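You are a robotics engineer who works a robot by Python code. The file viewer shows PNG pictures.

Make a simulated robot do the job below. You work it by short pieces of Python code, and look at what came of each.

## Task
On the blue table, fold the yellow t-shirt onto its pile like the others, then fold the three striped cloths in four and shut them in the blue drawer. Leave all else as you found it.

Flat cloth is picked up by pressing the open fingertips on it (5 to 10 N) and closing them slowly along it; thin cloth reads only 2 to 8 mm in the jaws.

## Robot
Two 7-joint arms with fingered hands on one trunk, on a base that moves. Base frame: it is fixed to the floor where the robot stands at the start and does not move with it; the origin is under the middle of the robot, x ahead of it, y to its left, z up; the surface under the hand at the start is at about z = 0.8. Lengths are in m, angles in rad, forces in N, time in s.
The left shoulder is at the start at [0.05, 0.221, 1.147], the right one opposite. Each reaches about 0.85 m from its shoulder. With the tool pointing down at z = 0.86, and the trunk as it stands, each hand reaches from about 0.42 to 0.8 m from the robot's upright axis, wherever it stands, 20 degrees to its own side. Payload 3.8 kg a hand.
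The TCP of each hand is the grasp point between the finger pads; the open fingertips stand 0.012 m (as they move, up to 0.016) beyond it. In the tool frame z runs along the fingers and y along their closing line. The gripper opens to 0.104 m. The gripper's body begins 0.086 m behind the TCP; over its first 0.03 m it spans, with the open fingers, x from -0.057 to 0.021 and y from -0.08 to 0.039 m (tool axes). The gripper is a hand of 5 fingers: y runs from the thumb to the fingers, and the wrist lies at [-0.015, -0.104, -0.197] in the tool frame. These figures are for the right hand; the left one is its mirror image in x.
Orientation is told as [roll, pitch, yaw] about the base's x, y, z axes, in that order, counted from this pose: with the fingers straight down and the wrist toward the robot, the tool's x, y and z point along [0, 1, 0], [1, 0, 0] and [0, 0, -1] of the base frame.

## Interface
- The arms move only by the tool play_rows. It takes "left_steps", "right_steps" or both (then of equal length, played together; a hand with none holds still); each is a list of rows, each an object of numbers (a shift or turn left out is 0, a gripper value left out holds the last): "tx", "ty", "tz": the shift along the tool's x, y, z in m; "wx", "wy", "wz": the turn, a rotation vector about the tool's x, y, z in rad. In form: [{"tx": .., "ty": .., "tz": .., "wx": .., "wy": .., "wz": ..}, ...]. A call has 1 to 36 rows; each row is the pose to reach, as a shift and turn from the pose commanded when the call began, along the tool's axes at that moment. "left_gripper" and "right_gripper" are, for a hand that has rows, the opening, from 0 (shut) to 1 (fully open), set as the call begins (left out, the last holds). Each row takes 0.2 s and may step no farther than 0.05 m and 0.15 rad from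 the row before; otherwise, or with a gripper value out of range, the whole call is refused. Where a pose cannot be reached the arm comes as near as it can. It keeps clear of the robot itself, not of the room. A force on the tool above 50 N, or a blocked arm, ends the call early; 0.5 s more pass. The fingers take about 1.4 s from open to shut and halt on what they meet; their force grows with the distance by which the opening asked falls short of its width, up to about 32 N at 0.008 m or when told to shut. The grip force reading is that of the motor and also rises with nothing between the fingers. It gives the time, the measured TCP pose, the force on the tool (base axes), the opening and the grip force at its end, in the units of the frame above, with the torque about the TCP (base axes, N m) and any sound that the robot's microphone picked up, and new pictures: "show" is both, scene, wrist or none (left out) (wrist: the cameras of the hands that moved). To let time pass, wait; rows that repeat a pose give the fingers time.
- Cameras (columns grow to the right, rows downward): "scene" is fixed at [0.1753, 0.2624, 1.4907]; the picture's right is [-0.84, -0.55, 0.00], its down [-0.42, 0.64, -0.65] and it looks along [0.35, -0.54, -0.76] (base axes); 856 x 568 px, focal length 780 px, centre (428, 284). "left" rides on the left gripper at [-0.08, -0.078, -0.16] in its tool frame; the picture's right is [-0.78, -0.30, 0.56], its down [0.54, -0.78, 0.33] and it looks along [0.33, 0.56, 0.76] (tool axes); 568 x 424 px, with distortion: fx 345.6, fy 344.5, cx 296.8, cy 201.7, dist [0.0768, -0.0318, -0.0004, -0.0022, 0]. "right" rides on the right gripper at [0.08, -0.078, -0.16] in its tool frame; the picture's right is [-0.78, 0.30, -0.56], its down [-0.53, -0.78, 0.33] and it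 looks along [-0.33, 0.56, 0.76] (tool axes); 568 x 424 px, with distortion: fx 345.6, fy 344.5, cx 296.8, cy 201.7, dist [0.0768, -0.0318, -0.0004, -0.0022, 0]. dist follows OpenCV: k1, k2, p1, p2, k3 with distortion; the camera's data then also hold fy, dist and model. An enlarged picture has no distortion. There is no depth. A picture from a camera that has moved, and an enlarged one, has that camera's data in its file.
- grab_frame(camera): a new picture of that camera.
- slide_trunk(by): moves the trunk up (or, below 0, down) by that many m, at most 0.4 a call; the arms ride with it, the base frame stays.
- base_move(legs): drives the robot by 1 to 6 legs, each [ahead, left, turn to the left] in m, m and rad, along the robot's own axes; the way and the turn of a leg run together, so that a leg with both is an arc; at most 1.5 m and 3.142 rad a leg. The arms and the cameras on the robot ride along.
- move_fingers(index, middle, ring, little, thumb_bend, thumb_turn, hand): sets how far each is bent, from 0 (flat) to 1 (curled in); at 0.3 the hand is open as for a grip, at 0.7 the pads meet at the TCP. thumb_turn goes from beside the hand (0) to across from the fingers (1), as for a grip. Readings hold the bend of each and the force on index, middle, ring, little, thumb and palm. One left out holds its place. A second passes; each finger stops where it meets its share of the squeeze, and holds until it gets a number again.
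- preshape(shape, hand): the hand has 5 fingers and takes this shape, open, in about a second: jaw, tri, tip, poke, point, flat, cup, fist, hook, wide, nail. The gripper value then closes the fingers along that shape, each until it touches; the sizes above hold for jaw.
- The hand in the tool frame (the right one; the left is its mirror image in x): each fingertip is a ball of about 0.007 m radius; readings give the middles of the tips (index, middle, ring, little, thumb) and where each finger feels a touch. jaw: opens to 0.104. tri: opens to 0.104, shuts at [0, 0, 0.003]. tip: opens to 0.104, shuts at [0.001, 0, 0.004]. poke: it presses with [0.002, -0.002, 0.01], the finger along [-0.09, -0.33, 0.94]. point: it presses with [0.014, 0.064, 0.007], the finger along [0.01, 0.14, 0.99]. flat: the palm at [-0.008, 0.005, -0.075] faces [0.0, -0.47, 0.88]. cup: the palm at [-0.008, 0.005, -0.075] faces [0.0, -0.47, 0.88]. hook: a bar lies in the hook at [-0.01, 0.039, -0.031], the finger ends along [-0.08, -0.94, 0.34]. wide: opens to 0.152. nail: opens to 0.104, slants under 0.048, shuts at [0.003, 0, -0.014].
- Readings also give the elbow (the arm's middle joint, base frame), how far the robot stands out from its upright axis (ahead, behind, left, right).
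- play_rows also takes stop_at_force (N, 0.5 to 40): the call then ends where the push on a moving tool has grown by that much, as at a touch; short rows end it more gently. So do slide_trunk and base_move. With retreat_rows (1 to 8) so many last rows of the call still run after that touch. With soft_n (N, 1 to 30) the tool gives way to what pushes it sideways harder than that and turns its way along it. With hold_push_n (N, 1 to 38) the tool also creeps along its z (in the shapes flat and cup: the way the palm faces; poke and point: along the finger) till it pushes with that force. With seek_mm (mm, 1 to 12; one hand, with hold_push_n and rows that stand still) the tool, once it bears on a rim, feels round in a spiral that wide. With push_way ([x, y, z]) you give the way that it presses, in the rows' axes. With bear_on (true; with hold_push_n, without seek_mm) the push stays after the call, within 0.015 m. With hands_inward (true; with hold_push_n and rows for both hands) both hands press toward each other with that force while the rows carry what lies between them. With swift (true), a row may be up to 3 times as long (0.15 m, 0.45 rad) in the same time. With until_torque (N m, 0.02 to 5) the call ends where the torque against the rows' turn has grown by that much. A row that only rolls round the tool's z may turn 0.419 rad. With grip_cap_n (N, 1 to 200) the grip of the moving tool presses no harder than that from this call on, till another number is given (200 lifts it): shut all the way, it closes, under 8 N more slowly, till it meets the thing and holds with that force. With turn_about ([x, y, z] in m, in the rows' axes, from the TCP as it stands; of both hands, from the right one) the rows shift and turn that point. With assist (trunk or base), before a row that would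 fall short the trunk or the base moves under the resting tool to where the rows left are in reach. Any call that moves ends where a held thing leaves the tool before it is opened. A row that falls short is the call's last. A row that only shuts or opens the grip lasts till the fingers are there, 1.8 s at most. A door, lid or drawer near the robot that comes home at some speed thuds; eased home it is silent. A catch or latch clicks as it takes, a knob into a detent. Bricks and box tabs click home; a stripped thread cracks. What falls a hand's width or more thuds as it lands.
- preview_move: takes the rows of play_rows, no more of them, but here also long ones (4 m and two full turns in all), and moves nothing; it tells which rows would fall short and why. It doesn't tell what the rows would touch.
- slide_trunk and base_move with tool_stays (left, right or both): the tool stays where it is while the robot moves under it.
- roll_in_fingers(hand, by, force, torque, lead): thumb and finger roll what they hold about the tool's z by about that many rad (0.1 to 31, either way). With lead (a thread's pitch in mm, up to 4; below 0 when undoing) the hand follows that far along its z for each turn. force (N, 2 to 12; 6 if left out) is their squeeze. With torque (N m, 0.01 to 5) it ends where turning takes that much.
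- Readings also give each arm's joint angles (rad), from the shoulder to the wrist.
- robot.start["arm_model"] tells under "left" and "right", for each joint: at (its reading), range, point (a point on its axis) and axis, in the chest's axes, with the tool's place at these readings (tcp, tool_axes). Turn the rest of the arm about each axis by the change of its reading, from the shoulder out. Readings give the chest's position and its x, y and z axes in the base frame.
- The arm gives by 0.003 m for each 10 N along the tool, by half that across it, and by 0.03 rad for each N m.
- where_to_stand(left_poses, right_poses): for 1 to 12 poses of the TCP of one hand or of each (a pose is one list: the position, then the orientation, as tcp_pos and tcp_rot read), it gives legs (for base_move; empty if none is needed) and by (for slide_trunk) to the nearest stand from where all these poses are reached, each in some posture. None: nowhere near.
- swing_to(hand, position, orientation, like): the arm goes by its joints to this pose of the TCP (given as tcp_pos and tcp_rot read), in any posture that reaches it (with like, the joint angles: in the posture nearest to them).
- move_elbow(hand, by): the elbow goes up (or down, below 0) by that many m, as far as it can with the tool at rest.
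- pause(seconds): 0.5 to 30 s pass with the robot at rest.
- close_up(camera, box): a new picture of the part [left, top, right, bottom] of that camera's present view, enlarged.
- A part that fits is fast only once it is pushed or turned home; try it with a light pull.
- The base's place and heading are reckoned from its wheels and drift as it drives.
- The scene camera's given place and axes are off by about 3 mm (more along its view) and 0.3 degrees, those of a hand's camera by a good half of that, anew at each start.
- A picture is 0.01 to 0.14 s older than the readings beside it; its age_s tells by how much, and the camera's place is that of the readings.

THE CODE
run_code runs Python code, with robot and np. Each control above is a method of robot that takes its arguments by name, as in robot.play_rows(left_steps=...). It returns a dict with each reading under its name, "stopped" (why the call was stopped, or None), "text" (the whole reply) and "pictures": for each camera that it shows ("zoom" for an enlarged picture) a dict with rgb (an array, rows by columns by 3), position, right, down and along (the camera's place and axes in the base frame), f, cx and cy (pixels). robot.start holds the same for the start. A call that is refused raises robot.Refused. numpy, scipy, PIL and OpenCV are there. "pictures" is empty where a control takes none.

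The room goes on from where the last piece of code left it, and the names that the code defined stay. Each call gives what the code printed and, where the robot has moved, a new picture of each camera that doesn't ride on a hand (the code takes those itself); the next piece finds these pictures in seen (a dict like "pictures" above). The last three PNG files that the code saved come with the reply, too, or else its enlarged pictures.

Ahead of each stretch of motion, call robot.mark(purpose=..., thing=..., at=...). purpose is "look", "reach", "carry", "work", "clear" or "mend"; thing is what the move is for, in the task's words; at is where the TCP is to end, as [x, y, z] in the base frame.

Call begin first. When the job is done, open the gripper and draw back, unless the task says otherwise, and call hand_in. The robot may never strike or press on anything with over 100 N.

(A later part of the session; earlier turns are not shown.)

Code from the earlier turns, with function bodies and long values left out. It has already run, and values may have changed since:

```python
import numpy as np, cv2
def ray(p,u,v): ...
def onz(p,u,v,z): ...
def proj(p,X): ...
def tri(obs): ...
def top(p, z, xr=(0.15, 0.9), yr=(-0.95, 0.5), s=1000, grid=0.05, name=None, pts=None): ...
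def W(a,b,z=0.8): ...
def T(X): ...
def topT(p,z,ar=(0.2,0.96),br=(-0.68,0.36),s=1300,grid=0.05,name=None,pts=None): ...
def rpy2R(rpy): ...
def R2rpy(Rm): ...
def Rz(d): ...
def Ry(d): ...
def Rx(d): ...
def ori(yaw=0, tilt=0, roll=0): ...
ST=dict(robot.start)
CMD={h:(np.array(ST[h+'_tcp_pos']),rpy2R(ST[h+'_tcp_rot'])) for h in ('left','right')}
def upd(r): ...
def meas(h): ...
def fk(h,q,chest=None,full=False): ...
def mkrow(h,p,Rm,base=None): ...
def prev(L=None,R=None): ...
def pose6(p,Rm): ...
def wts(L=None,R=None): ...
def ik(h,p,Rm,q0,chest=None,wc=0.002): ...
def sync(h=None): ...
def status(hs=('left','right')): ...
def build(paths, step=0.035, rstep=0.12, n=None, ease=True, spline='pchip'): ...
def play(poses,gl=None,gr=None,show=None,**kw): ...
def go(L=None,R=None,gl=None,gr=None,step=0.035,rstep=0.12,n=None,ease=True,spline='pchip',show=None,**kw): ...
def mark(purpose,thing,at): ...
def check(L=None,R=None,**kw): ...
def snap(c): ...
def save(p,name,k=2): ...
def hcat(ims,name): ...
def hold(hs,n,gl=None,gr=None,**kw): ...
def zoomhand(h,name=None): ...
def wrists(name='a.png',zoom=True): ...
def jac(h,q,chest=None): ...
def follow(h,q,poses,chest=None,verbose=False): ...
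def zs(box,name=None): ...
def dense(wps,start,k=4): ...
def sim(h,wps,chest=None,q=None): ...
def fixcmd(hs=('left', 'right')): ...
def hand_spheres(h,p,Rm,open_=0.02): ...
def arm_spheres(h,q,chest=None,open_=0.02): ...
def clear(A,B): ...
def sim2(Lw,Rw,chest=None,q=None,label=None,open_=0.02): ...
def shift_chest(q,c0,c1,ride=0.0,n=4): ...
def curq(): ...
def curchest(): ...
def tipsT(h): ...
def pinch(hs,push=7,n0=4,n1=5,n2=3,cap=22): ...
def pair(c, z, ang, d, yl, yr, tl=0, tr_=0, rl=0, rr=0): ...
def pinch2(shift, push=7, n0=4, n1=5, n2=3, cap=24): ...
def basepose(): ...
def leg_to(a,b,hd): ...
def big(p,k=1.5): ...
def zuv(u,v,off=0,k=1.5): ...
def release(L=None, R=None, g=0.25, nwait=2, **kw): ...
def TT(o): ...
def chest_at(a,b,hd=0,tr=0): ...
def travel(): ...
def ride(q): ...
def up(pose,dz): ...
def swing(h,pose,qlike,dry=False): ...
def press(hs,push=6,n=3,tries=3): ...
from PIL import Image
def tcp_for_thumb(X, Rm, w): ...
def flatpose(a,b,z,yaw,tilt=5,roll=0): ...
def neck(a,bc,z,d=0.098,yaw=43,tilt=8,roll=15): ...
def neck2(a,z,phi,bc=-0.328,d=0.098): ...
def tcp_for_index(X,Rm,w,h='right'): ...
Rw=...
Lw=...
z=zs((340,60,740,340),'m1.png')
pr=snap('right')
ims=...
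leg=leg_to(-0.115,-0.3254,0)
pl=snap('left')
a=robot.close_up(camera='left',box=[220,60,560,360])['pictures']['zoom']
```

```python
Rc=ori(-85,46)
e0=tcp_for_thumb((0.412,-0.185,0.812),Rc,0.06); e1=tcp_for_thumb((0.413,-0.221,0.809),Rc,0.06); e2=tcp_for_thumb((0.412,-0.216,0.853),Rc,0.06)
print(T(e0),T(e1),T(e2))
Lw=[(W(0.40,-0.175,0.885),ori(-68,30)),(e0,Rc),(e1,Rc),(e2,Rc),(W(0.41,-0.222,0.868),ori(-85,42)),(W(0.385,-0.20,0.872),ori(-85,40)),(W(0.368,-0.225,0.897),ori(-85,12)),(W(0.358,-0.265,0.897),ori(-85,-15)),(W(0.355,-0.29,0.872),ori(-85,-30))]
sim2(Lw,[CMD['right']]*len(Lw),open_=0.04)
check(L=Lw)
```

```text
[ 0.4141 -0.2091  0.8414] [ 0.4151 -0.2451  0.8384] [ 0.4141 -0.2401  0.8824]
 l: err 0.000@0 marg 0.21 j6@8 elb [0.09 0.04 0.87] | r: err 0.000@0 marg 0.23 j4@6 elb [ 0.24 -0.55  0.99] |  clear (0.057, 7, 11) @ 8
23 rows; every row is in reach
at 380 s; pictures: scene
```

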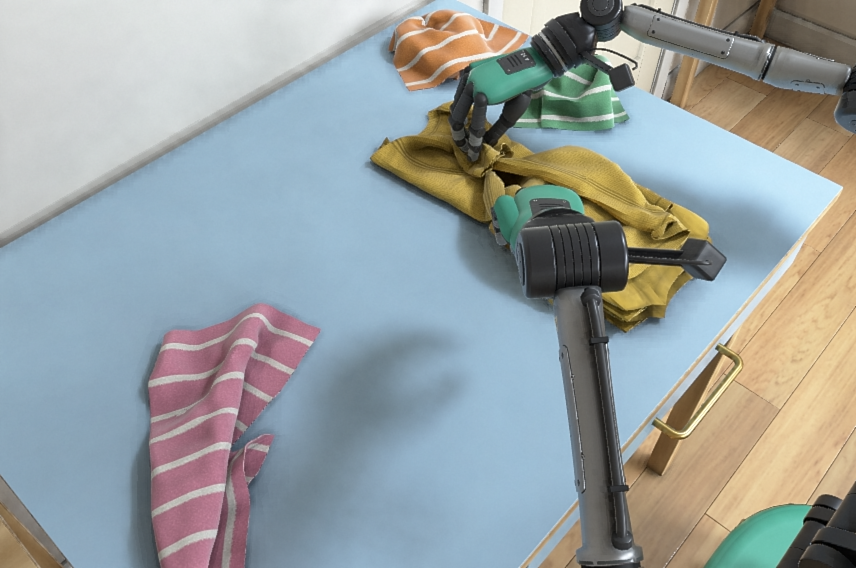

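```python
Rp=(W(0.615,-0.33,0.827),ori(64,20))
mark('reach','yellow t-shirt, left hem corner',e1)
go(L=Lw[:2],R=[(W(0.616,-0.325,0.83),ori(64,20)),Rp],gl=0.57,step=0.028)
go(L=[(e1,Rc)],step=0.014)
status(); print(tipsT('left'))
a=robot.close_up(camera='left',box=[200,120,520,400])['pictures']['zoom']
z2=zs((490,210,660,330))
hcat([a['rgb'],z2['rgb']],'m1.png')
```

```text
left T [ 0.4154 -0.2455  0.8393] cmd [ 0.4151 -0.2451  0.8384] yaw/tilt/roll [-85.1  46.2   0.3] F [0.6 0.2 0.6] w 0.0608 gf 0.0 ff [0.1, 0.0, 0.1, 0.0, 0.1, 0.0] q [0.658, 0.52, -0.319, 1.492, 1.991, -1.279, -1.328]
right T [ 0.6147 -0.3295  0.8276] cmd [ 0.615 -0.33   0.827] yaw/tilt/roll [64.3 20.1  0. ] F [0.5 0.8 0.8] w 0.0 gf 13.6 ff [0.0, 0.0, 0.1, 0.0, 0.0, 0.0] q [1.395, 0.098, -0.728, 0.569, 1.536, -0.998, -1.087]
t 383.3 stopped None base [-0.1138 -0.3313] -0.02 chest [-0.0826 -0.3293  1.0898] bow 12.6 [-0.166, 0.29]
[[ 0.4119 -0.275   0.8636]
 [ 0.4293 -0.2731  0.8643]
 [ 0.4438 -0.2694  0.8657]
 [ 0.4584 -0.26    0.876 ]
 [ 0.414  -0.2216  0.81  ]]
at 384 s; pictures: scene, m1.png
```

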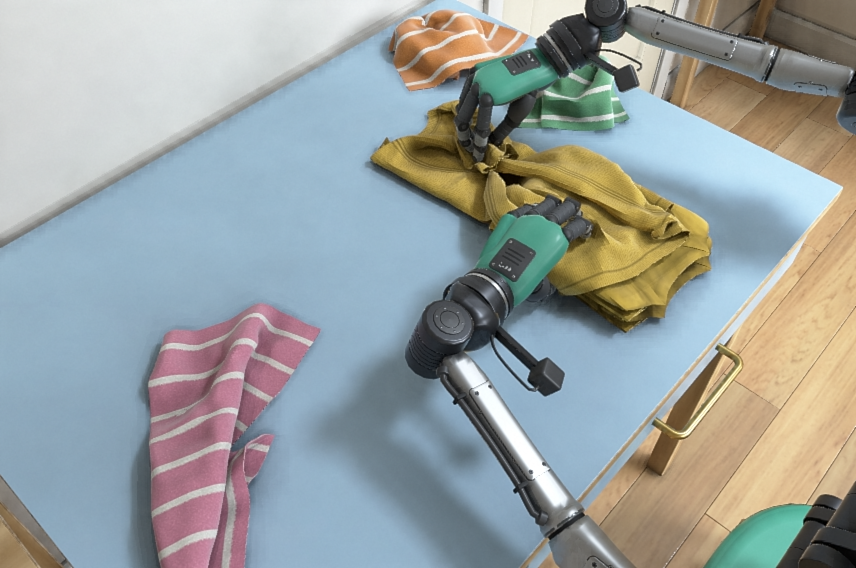

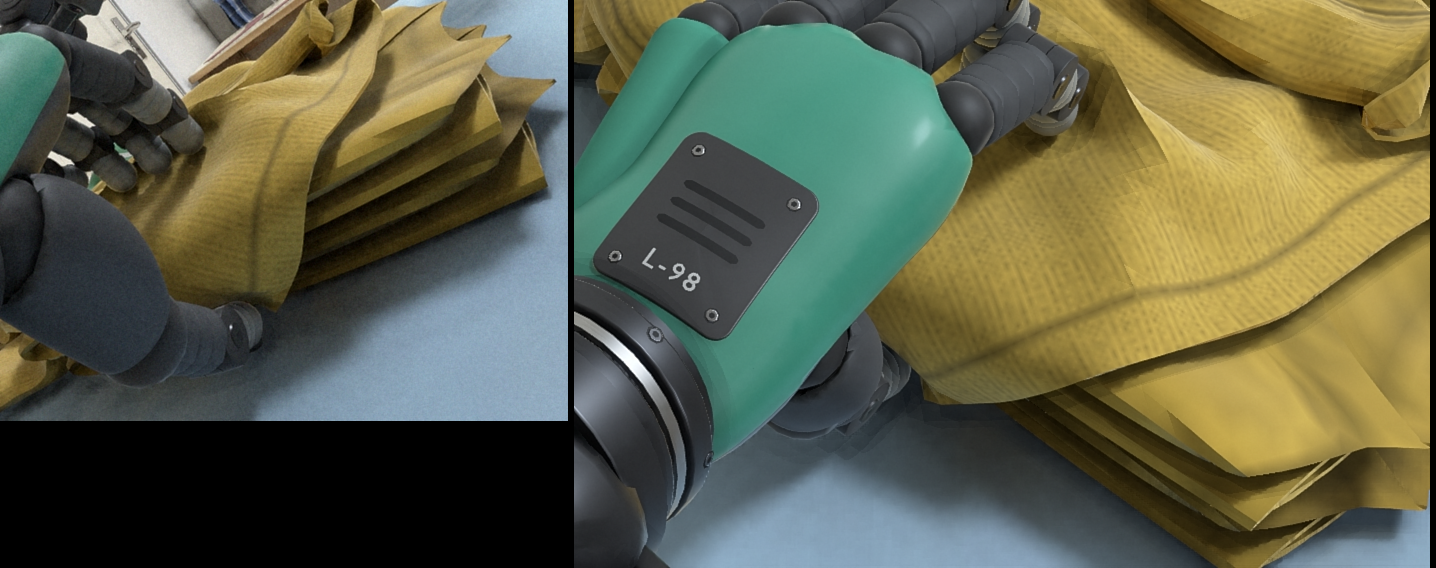

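```python
a=robot.close_up(camera='left',box=[290,270,400,360])['pictures']['zoom']
z2=zs((530,265,590,305))
hcat([a['rgb'],z2['rgb']],'m1.png')
```

```text
at 384 s; pictures: m1.png
```

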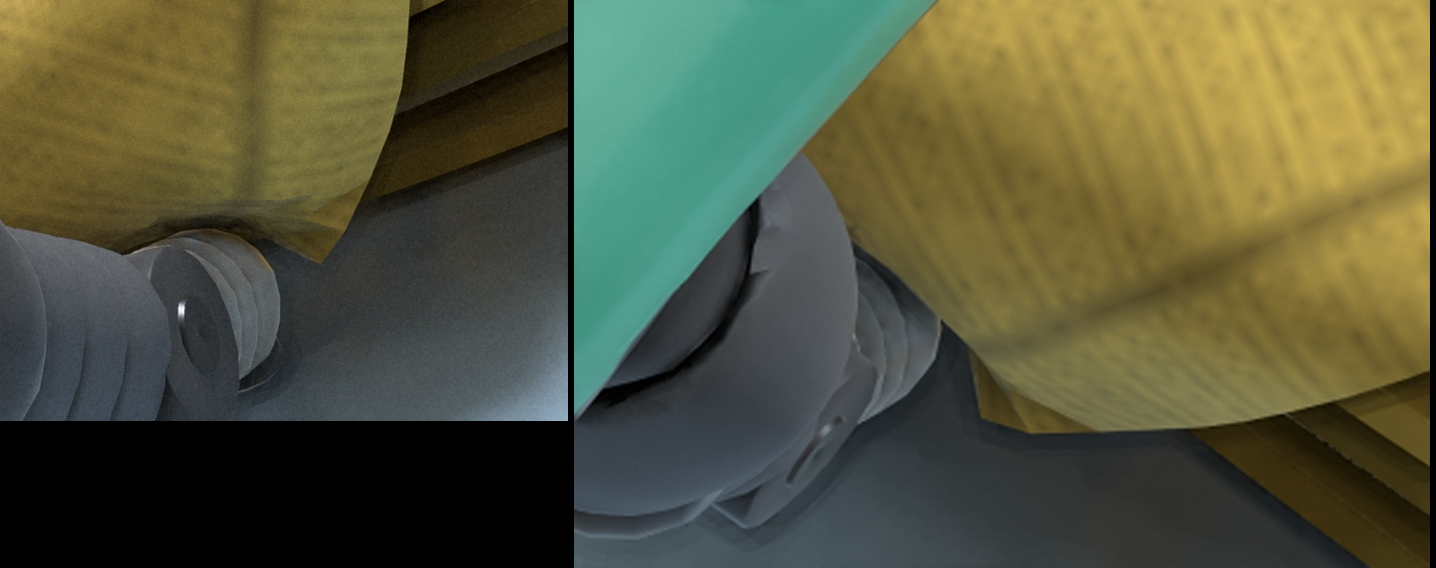

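```python
tgt=(W(0.412,-0.226,0.860),Rc)
rows=build({'left':[tgt]},n=4,ease=False)
play({'left':rows['left']+[tgt]*3},gl=0,grip_cap_n=14)
status(['left']); print(ST['left_fingertips'])
a=robot.close_up(camera='left',box=[220,150,460,340])['pictures']['zoom']
z2=zs((490,210,660,330))
hcat([a['rgb'],z2['rgb']],'m1.png')
```

```text
left T [ 0.4123 -0.2254  0.8609] cmd [ 0.412 -0.226  0.86 ] yaw/tilt/roll [-85.1  46.2   0.3] F [ 0.3 -0.1  0.3] w 0.0095 gf 0.0 ff [0.0, 0.1, 0.1, 0.0, 0.0, 0.1] q [0.66, 0.564, -0.279, 1.527, 2.019, -1.309, -1.286]
t 385.5 stopped None base [-0.1138 -0.3313] -0.02 chest [-0.0826 -0.3293  1.0898] bow 12.6 [-0.166, 0.29]
[[-0.0057, 0.0102, 0.0051], [0.0106, 0.0127, 0.0038], [0.0269, 0.0087, -0.0001], [0.0415, 0.0168, -0.0119], [-0.0002, -0.0164, 0.0024]]
at 386 s; pictures: scene, m1.png
```

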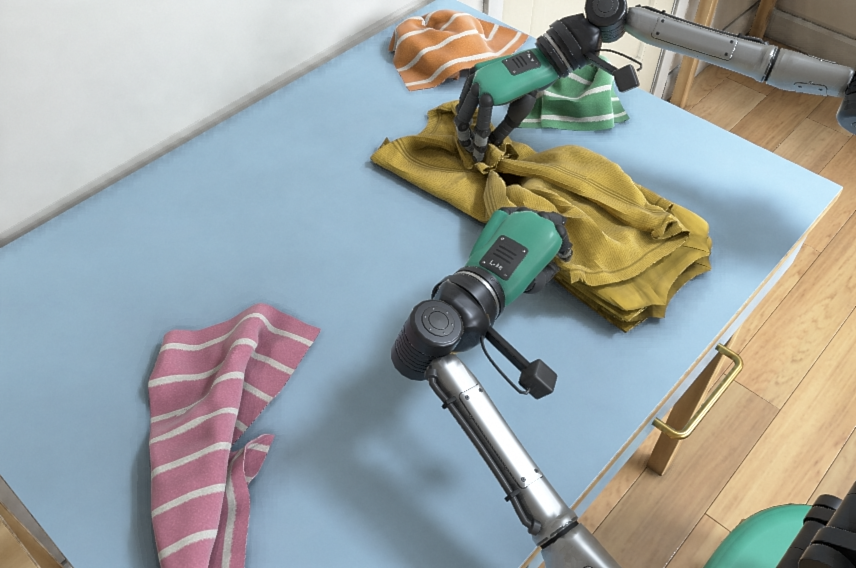

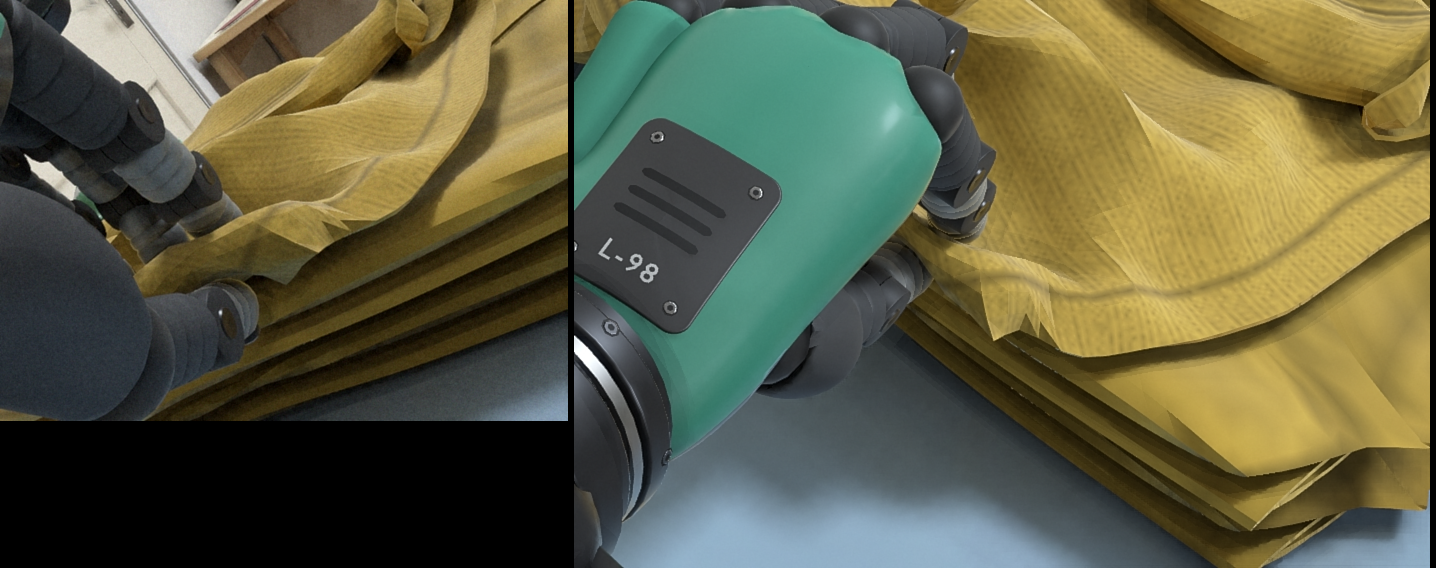

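```python
hold(['left'],1,gl=0,grip_cap_n=14)
status(['left']); print(ST['left_fingertips'])
a=robot.close_up(camera='left',box=[260,200,400,320])['pictures']['zoom']
z2=zs((530,240,605,290))
hcat([a['rgb'],z2['rgb']],'m1.png')
```

```text
left T [ 0.4123 -0.2255  0.8609] cmd [ 0.412 -0.226  0.86 ] yaw/tilt/roll [-85.1  46.2   0.3] F [ 0.2 -0.2  0.5] w 0.0 gf 13.6 ff [0.0, 0.0, 0.0, 0.1, 0.1, 0.0] q [0.66, 0.564, -0.279, 1.527, 2.019, -1.309, -1.286]
t 387.1 stopped None base [-0.1138 -0.3313] -0.02 chest [-0.0826 -0.3293  1.0898] bow 12.6 [-0.166, 0.29]
[[-0.007, 0.0037, 0.0052], [0.0104, 0.0047, 0.0045], [0.0266, -0.0004, 0.0013], [0.0432, 0.0028, -0.0119], [-0.0006, -0.0102, 0.0042]]
at 387 s; pictures: scene, m1.png
```

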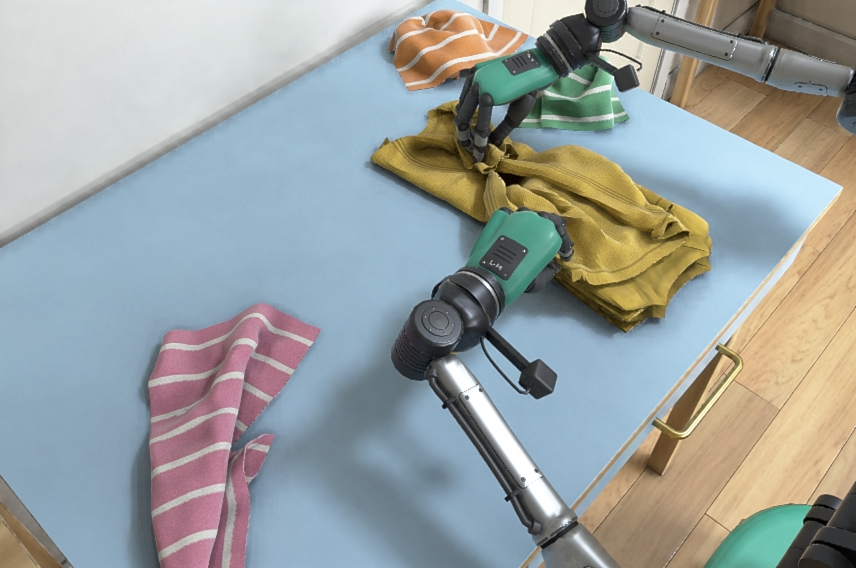

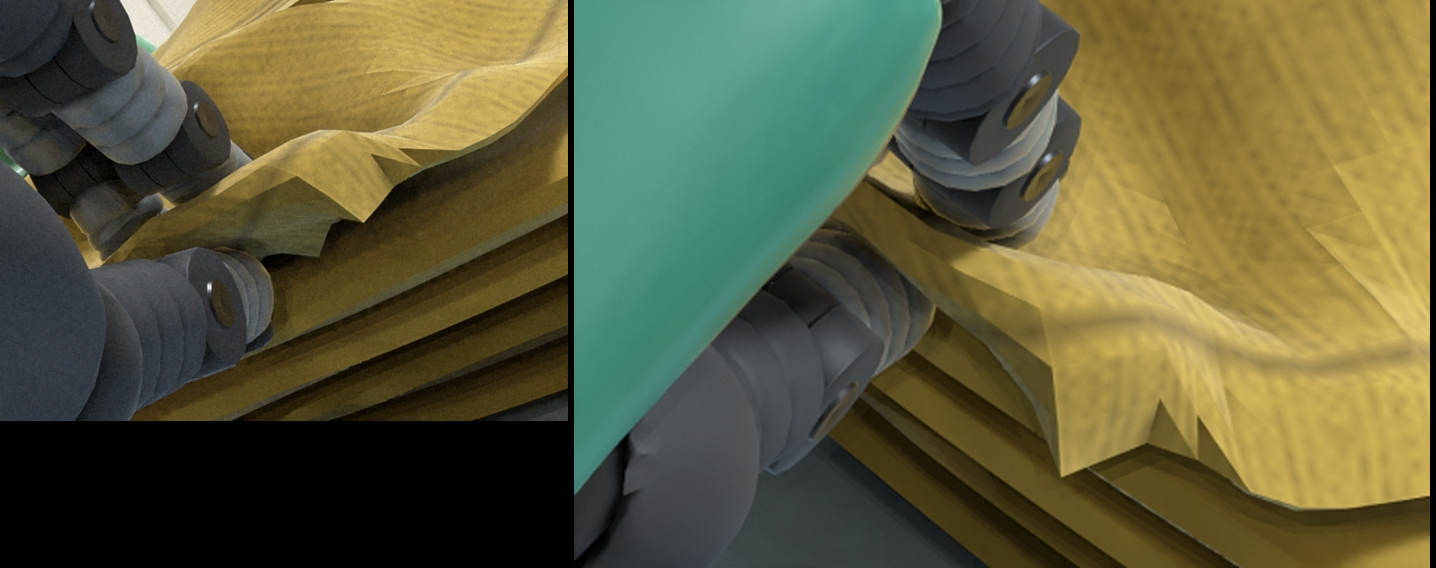

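```python
Lw=[(W(0.398,-0.205,0.866),ori(-85,42)),(W(0.380,-0.188,0.870),ori(-85,38))]
mark('work','yellow t-shirt, left hem corner',W(0.355,-0.29,0.872))
go(L=Lw,step=0.015)
status()
wrists('a.png',False)
z=zs((380,80,740,340),'m1.png')
```

```text
left T [ 0.3803 -0.1881  0.8702] cmd [ 0.38  -0.188  0.87 ] yaw/tilt/roll [-85.2  38.   -0. ] F [ 0.9 -0.8  0.4] w 0.0 gf 13.6 ff [0.1, 0.0, 0.0, 0.0, 0.0, 0.1] q [0.6, 0.73, -0.246, 1.689, 2.012, -1.323, -1.182]
right T [ 0.6147 -0.3295  0.8274] cmd [ 0.615 -0.33   0.827] yaw/tilt/roll [64.3 20.1  0. ] F [0.3 0.8 1.1] w 0.0 gf 14.0 ff [0.0, 0.0, 0.0, 0.0, 0.0, 0.0] q [1.395, 0.096, -0.728, 0.565, 1.538, -0.998, -1.089]
t 388.4 stopped None base [-0.1138 -0.3313] -0.02 chest [-0.0826 -0.3293  1.09  ] bow 12.6 [-0.166, 0.29]
at 389 s; pictures: scene, a.png, m1.png
```

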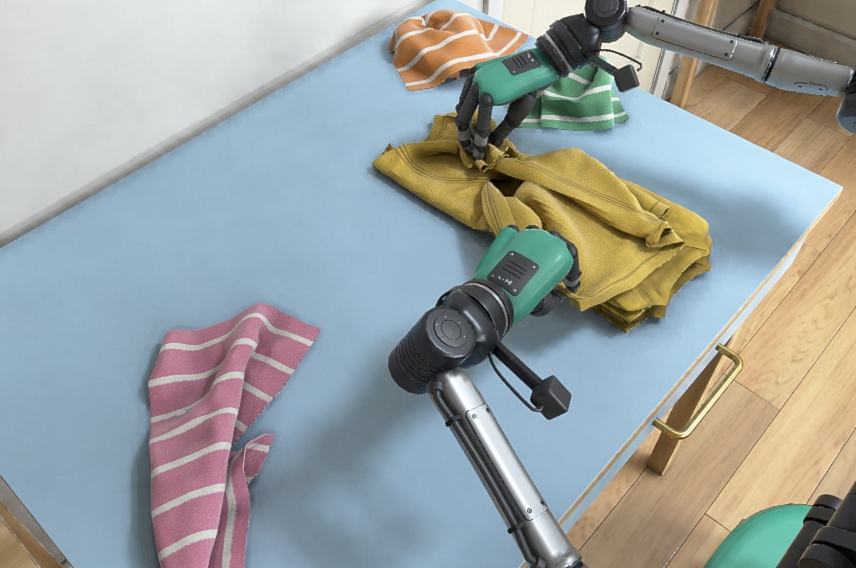

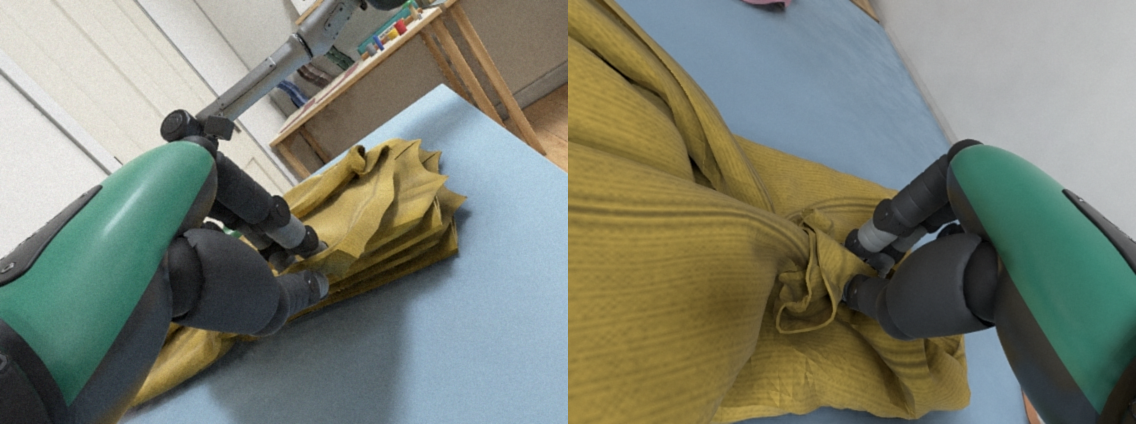

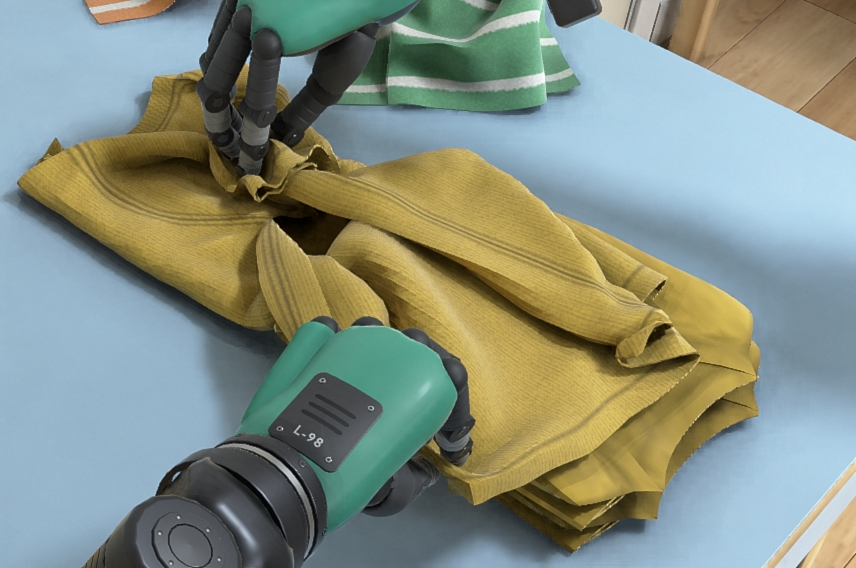

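```python
Lw=[(W(0.375,-0.205,0.895),ori(-85,14)),(W(0.368,-0.25,0.90),ori(-85,-12)),(W(0.366,-0.285,0.876),ori(-85,-30))]
Rw=[(W(0.615,-0.335,0.833),ori(64,20)),(W(0.615,-0.342,0.834),ori(64,20)),(W(0.615,-0.345,0.832),ori(64,20))]
sim2(Lw,Rw)
go(L=Lw,R=Rw,step=0.018,rstep=0.12)
status()
wrists('a.png',False)
z=zs((340,80,740,340),'m1.png')
pl=snap('left')
ims=[topT(z,0.85,(0.26,0.58),(-0.46,-0.16),1900,grid=0.02),topT(pl,0.85,(0.26,0.58),(-0.46,-0.16),1900,grid=0.02),topT(z,0.808,(0.46,0.78),(-0.46,-0.16),1900,grid=0.02)]
hcat(ims,'m2.png')
```

```text
l: err 0.000@2 marg 0.18 j6@2 elb [0.08 0.09 0.91] | r: err 0.000@0 marg 0.28 j4@0 elb [ 0.23 -0.57  0.99] |  clear (0.064, 7, 11) @ 2
left T [ 0.3663 -0.2848  0.877 ] cmd [ 0.366 -0.285  0.876] yaw/tilt/roll [-85.  -29.9   0.3] F [0.2 0.4 0.8] w 0.0 gf 13.5 ff [0.0, 0.0, 0.1, 0.0, 0.0, 0.1] q [1.44, 0.387, -1.096, 1.655, 1.297, -1.798, -0.344]
right T [ 0.6147 -0.3449  0.8322] cmd [ 0.615 -0.345  0.832] yaw/tilt/roll [64.2 20.1  0. ] F [0.5 0.6 0.5] w 0.0 gf 14.2 ff [0.0, 0.0, 0.1, 0.0, 0.1, 0.0] q [1.388, 0.131, -0.717, 0.597, 1.538, -1.021, -1.086]
t 391.5 stopped None base [-0.1138 -0.3313] -0.02 chest [-0.0828 -0.3292  1.0902] bow 12.6 [-0.166, 0.29]
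at 393 s; pictures: scene, a.png, m1.png, m2.png
```

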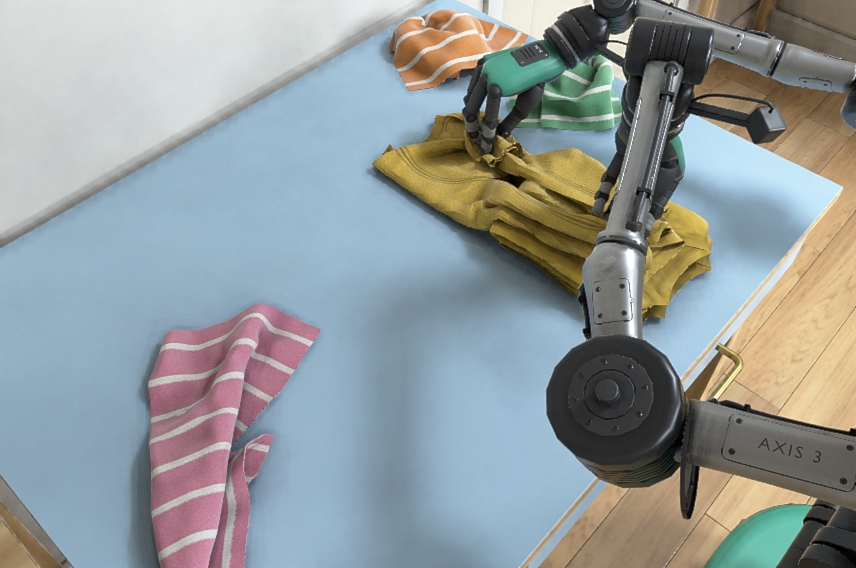

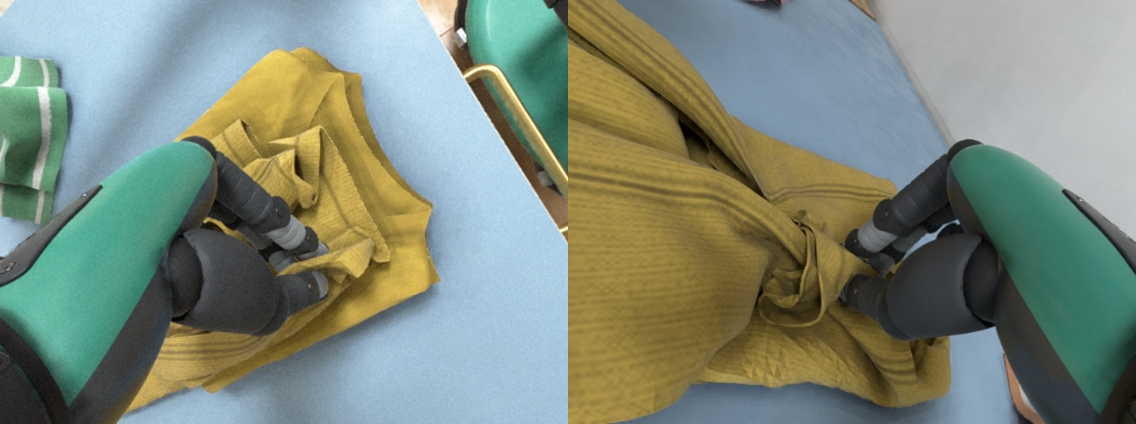

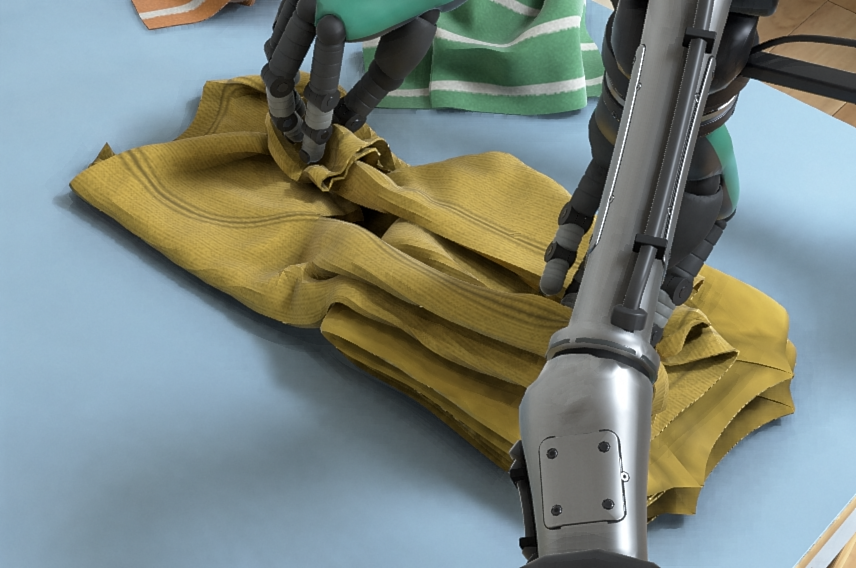

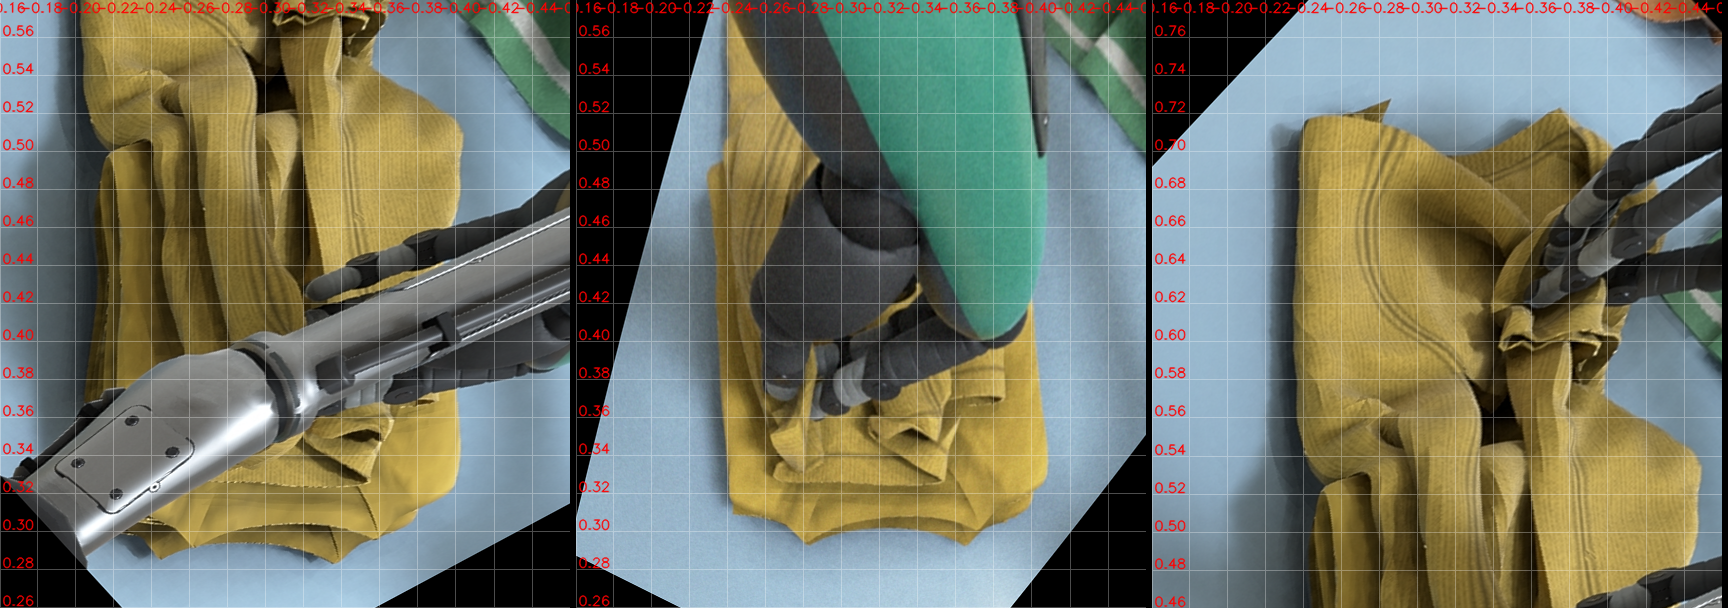

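```python
l0=(W(0.366,-0.292,0.870),ori(-85,-26)); r0=(W(0.615,-0.338,0.829),ori(64,20))
go(L=[l0],R=[r0],n=1,ease=False)
Lw=[(W(0.366,-0.294,0.874),ori(-85,-24)),(W(0.368,-0.312,0.885),ori(-83,-20)),(W(0.40,-0.30,0.94),ori(-70,-8)),(W(0.50,-0.24,0.945),ori(-50,4)),(W(0.565,-0.235,0.90),ori(-40,4))]
Rw=[r0,(W(0.612,-0.345,0.85),ori(63,20)),(W(0.605,-0.385,0.905),ori(56,15)),(W(0.585,-0.41,0.915),ori(46,8)),(W(0.565,-0.41,0.90),ori(40,4))]
sim2(Lw,Rw,open_=0.03)
mark('reach','yellow t-shirt, shoulder corners',W(0.695,-0.32,0.815))
release(L=Lw,R=Rw,g=0.22,nwait=3,step=0.035)
status()
wrists('a.png',False)
z=zs((340,80,740,340),'m1.png')
```

```text
l: err 0.000@4 marg 0.28 j6@0 elb [0.21 0.   0.99] | r: err 0.000@2 marg 0.29 j4@0 elb [ 0.23 -0.58  0.98] |  clear (0.049, 7, 11) @ 1
left T [ 0.5648 -0.2349  0.9008] cmd [ 0.565 -0.235  0.9  ] yaw/tilt/roll [-40.1   3.9   0.1] F [0.5 0.1 0.3] w 0.0243 gf 0.0 ff [0.1, 0.1, 0.0, 0.1, 0.0, 0.1] q [1.361, 0.457, -0.824, 1.297, 1.094, -1.234, -0.115]
right T [ 0.5642 -0.4103  0.9001] cmd [ 0.565 -0.41   0.9  ] yaw/tilt/roll [39.9  4.  -0.1] F [-0.8 -0.4  0.3] w 0.0236 gf 0.1 ff [0.0, 0.1, 0.0, 0.1, 0.0, 0.1] q [1.403, 0.475, -0.911, 1.304, 1.133, -1.189, -0.066]
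t 396.8 stopped None base [-0.1138 -0.3313] -0.02 chest [-0.0826 -0.3293  1.0897] bow 12.6 [-0.166, 0.29]
at 397 s; pictures: scene, a.png, m1.png
```

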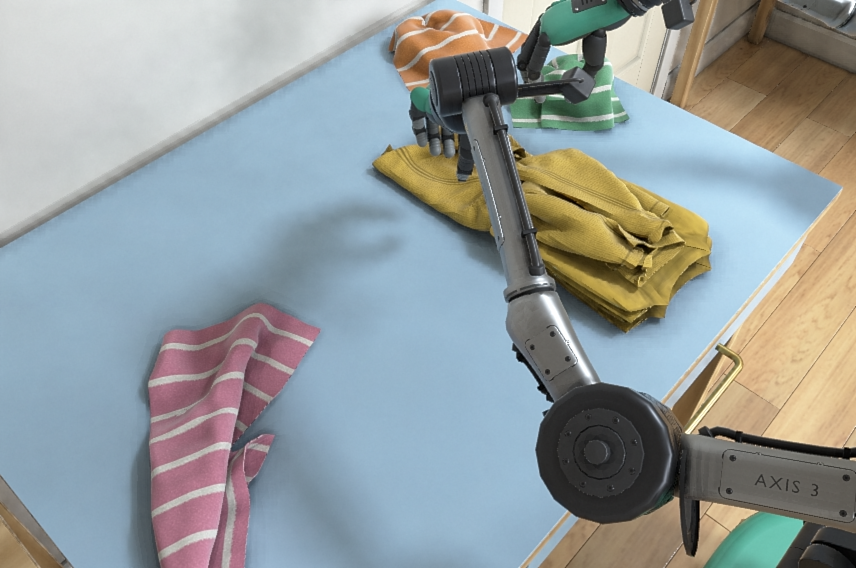

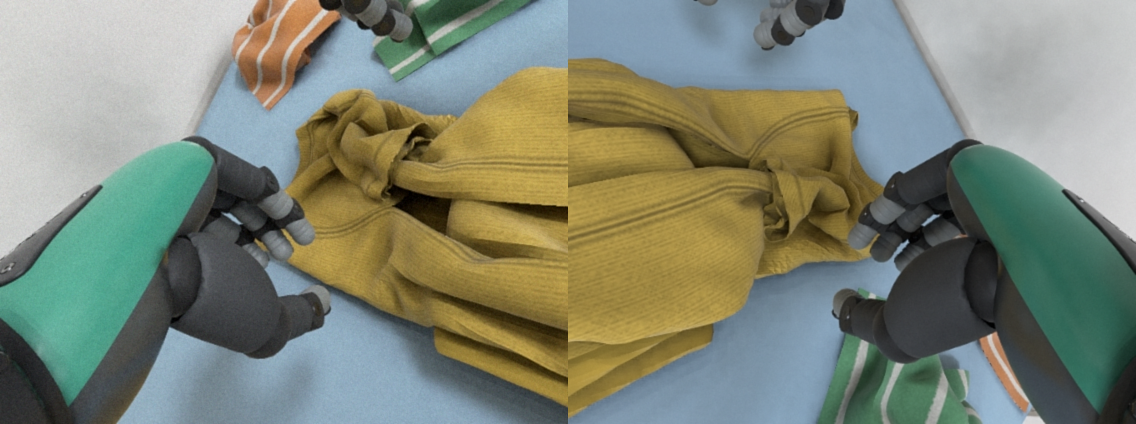

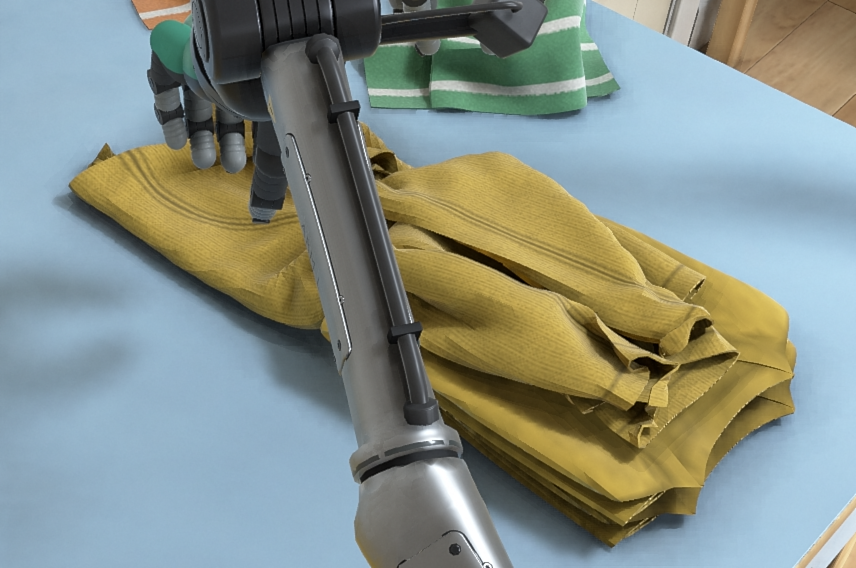

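```python
leg=leg_to(0.0,-0.328,0); print(leg)
upd(robot.base_move(legs=[leg])); sync(); status()
al=robot.close_up(camera='left',box=[220,60,540,380])['pictures']['zoom']
ar=robot.close_up(camera='right',box=[50,60,370,380])['pictures']['zoom']
hcat([cv2.resize(x['rgb'],None,fx=1.5,fy=1.5,interpolation=cv2.INTER_CUBIC) for x in (al,ar)],'m3.png')
z=zs((340,60,640,260),'m1.png')
ims=[topT(p_,0.815,(0.54,0.78),(-0.46,-0.20),2300,grid=0.02) for p_ in (z,al,ar)]
hcat(ims,'m2.png')
```

```text
[0.11381572509816948, 0.003292388088827187, 0.0003210564345415279]
left T [ 0.6781 -0.2292  0.8998] cmd [ 0.6781 -0.2292  0.8998] yaw/tilt/roll [-40.    3.8   0.2] F [ 0.5 -0.   0.2] w 0.0243 gf 0.0 ff [0.0, 0.0, 0.0, 0.1, 0.1, 0.0] q [1.36, 0.459, -0.824, 1.299, 1.094, -1.232, -0.117]
right T [ 0.6784 -0.4043  0.8997] cmd [ 0.6784 -0.4043  0.8997] yaw/tilt/roll [40.1  3.9 -0. ] F [-0.7 -0.5  0.2] w 0.0236 gf 0.1 ff [0.0, 0.0, 0.0, 0.0, 0.1, 0.0] q [1.405, 0.471, -0.911, 1.299, 1.134, -1.19, -0.068]
t 398.8 stopped None base [-0.0033 -0.3248] 0.15 chest [ 0.031  -0.3251  1.0896] bow 12.7 [-0.166, 0.29]
at 399 s; pictures: scene, m3.png, m1.png, m2.png
```

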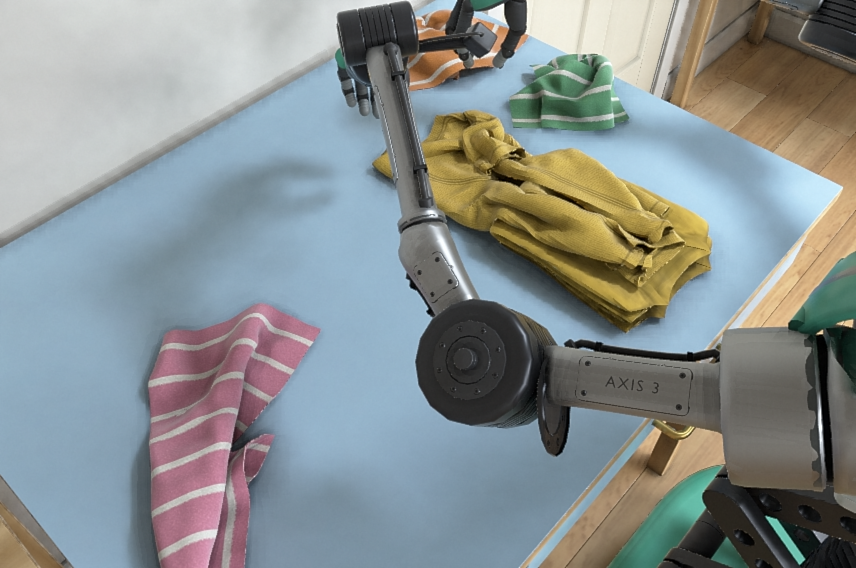

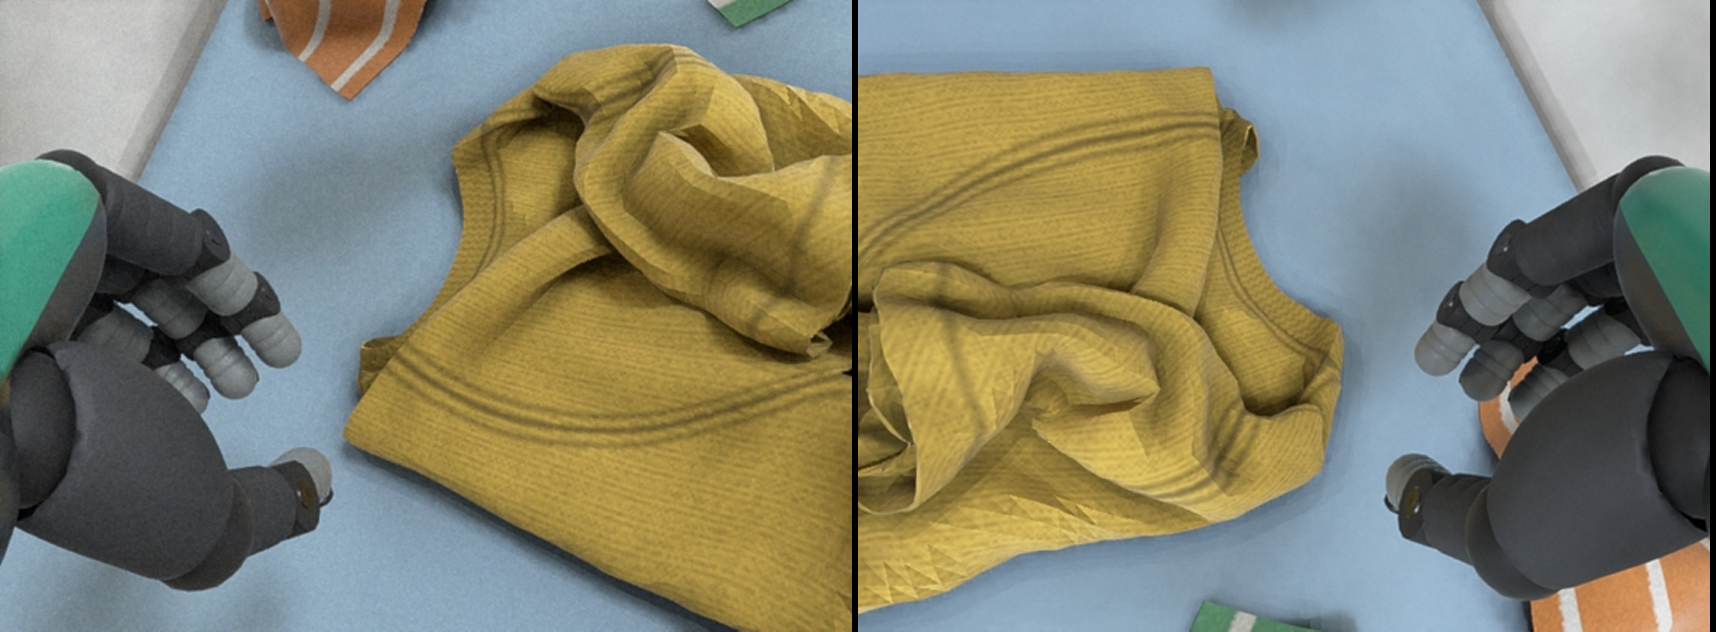

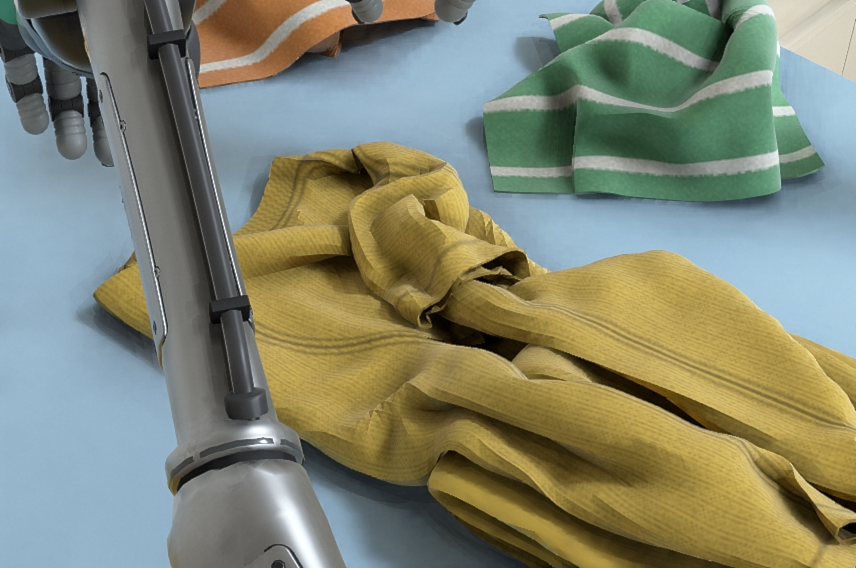

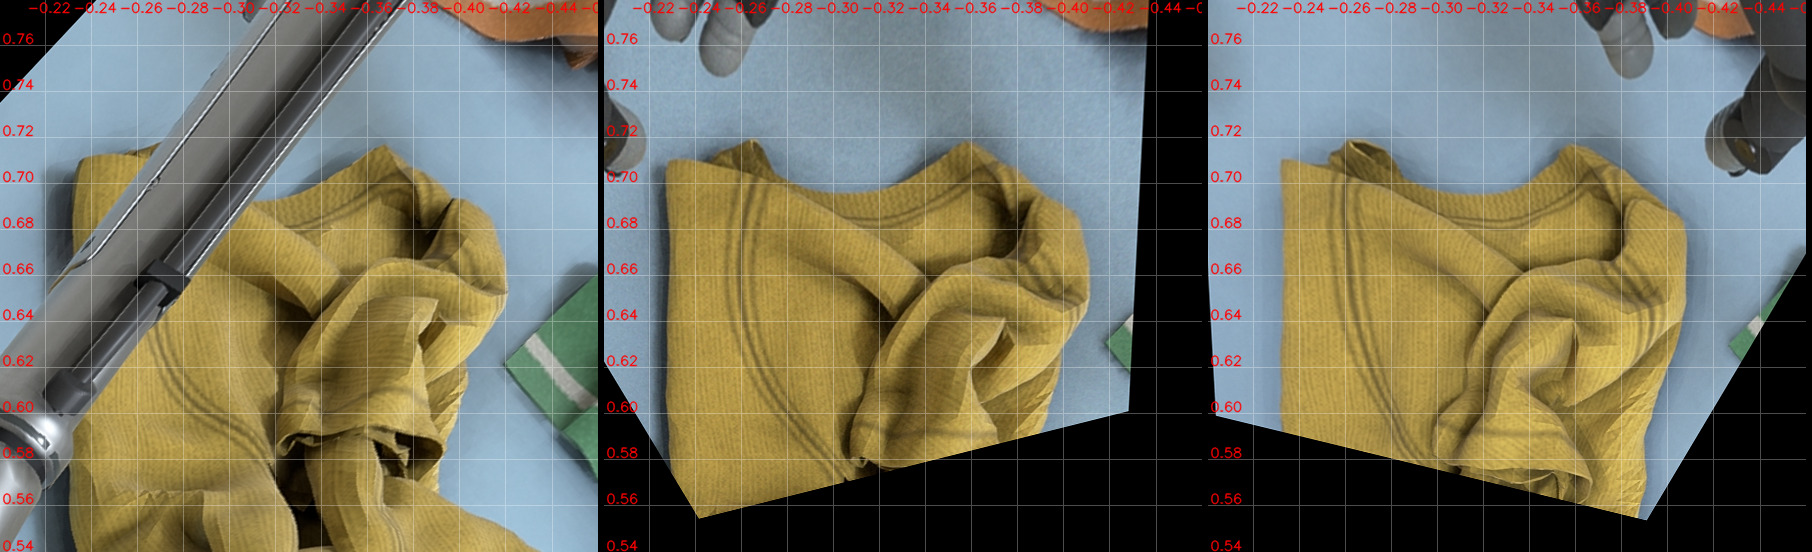

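```python
k=1/1.5
print('tip',TT([(al,818*k,345*k),(z,425,320)]))
print('hemline edge',TT([(al,790*k,322*k),(z,412,300)]))
print('hemline edge',TT([(al,788*k,320*k),(z,410,298),(ar,(935-858)*k,275*k)]))
print('peak',TT([(al,715*k,175*k),(z,437,232)]))
print('peak2',TT([(al,660*k,130*k),(z,408,197),(ar,(1160-858)*k,392*k)]))
print('L armpit',TT([(al,845*k,370*k),(z,432,337)]))
print('corner L',TT([(al,344*k,433*k),(ar,(1211-858)*k,68*k)]))
print('collar R',TT([(al,452*k,152*k),(ar,(1340-858)*k,322*k)]))
print('corner R',TT([(al,535*k,92*k),(ar,(1320-858)*k,408*k)]))
z2=zs((455,125,545,190),'m1.png')
```

```text
tip (array([ 0.5763, -0.3069,  0.8329]), array([0.0024, 0.0024]))
hemline edge (array([ 0.5837, -0.3081,  0.8397]), array([0.0011, 0.0011]))
hemline edge (array([ 0.5874, -0.3109,  0.8361]), array([0.0027, 0.0016, 0.0028]))
peak (array([ 0.6122, -0.3546,  0.8329]), array([0.005, 0.005]))
peak2 (array([ 0.6329, -0.3629,  0.838 ]), array([0.0016, 0.0019, 0.0003]))
L armpit (array([ 0.5695, -0.3034,  0.8293]), array([0.0027, 0.0027]))
corner L (array([ 0.7135, -0.2294,  0.8104]), array([0.0006, 0.0006]))
collar R (array([ 0.7175, -0.3561,  0.8159]), array([0.0001, 0.0001]))
corner R (array([ 0.6914, -0.3855,  0.8189]), array([0.0002, 0.0002]))
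at 399 s; pictures: m1.png
```

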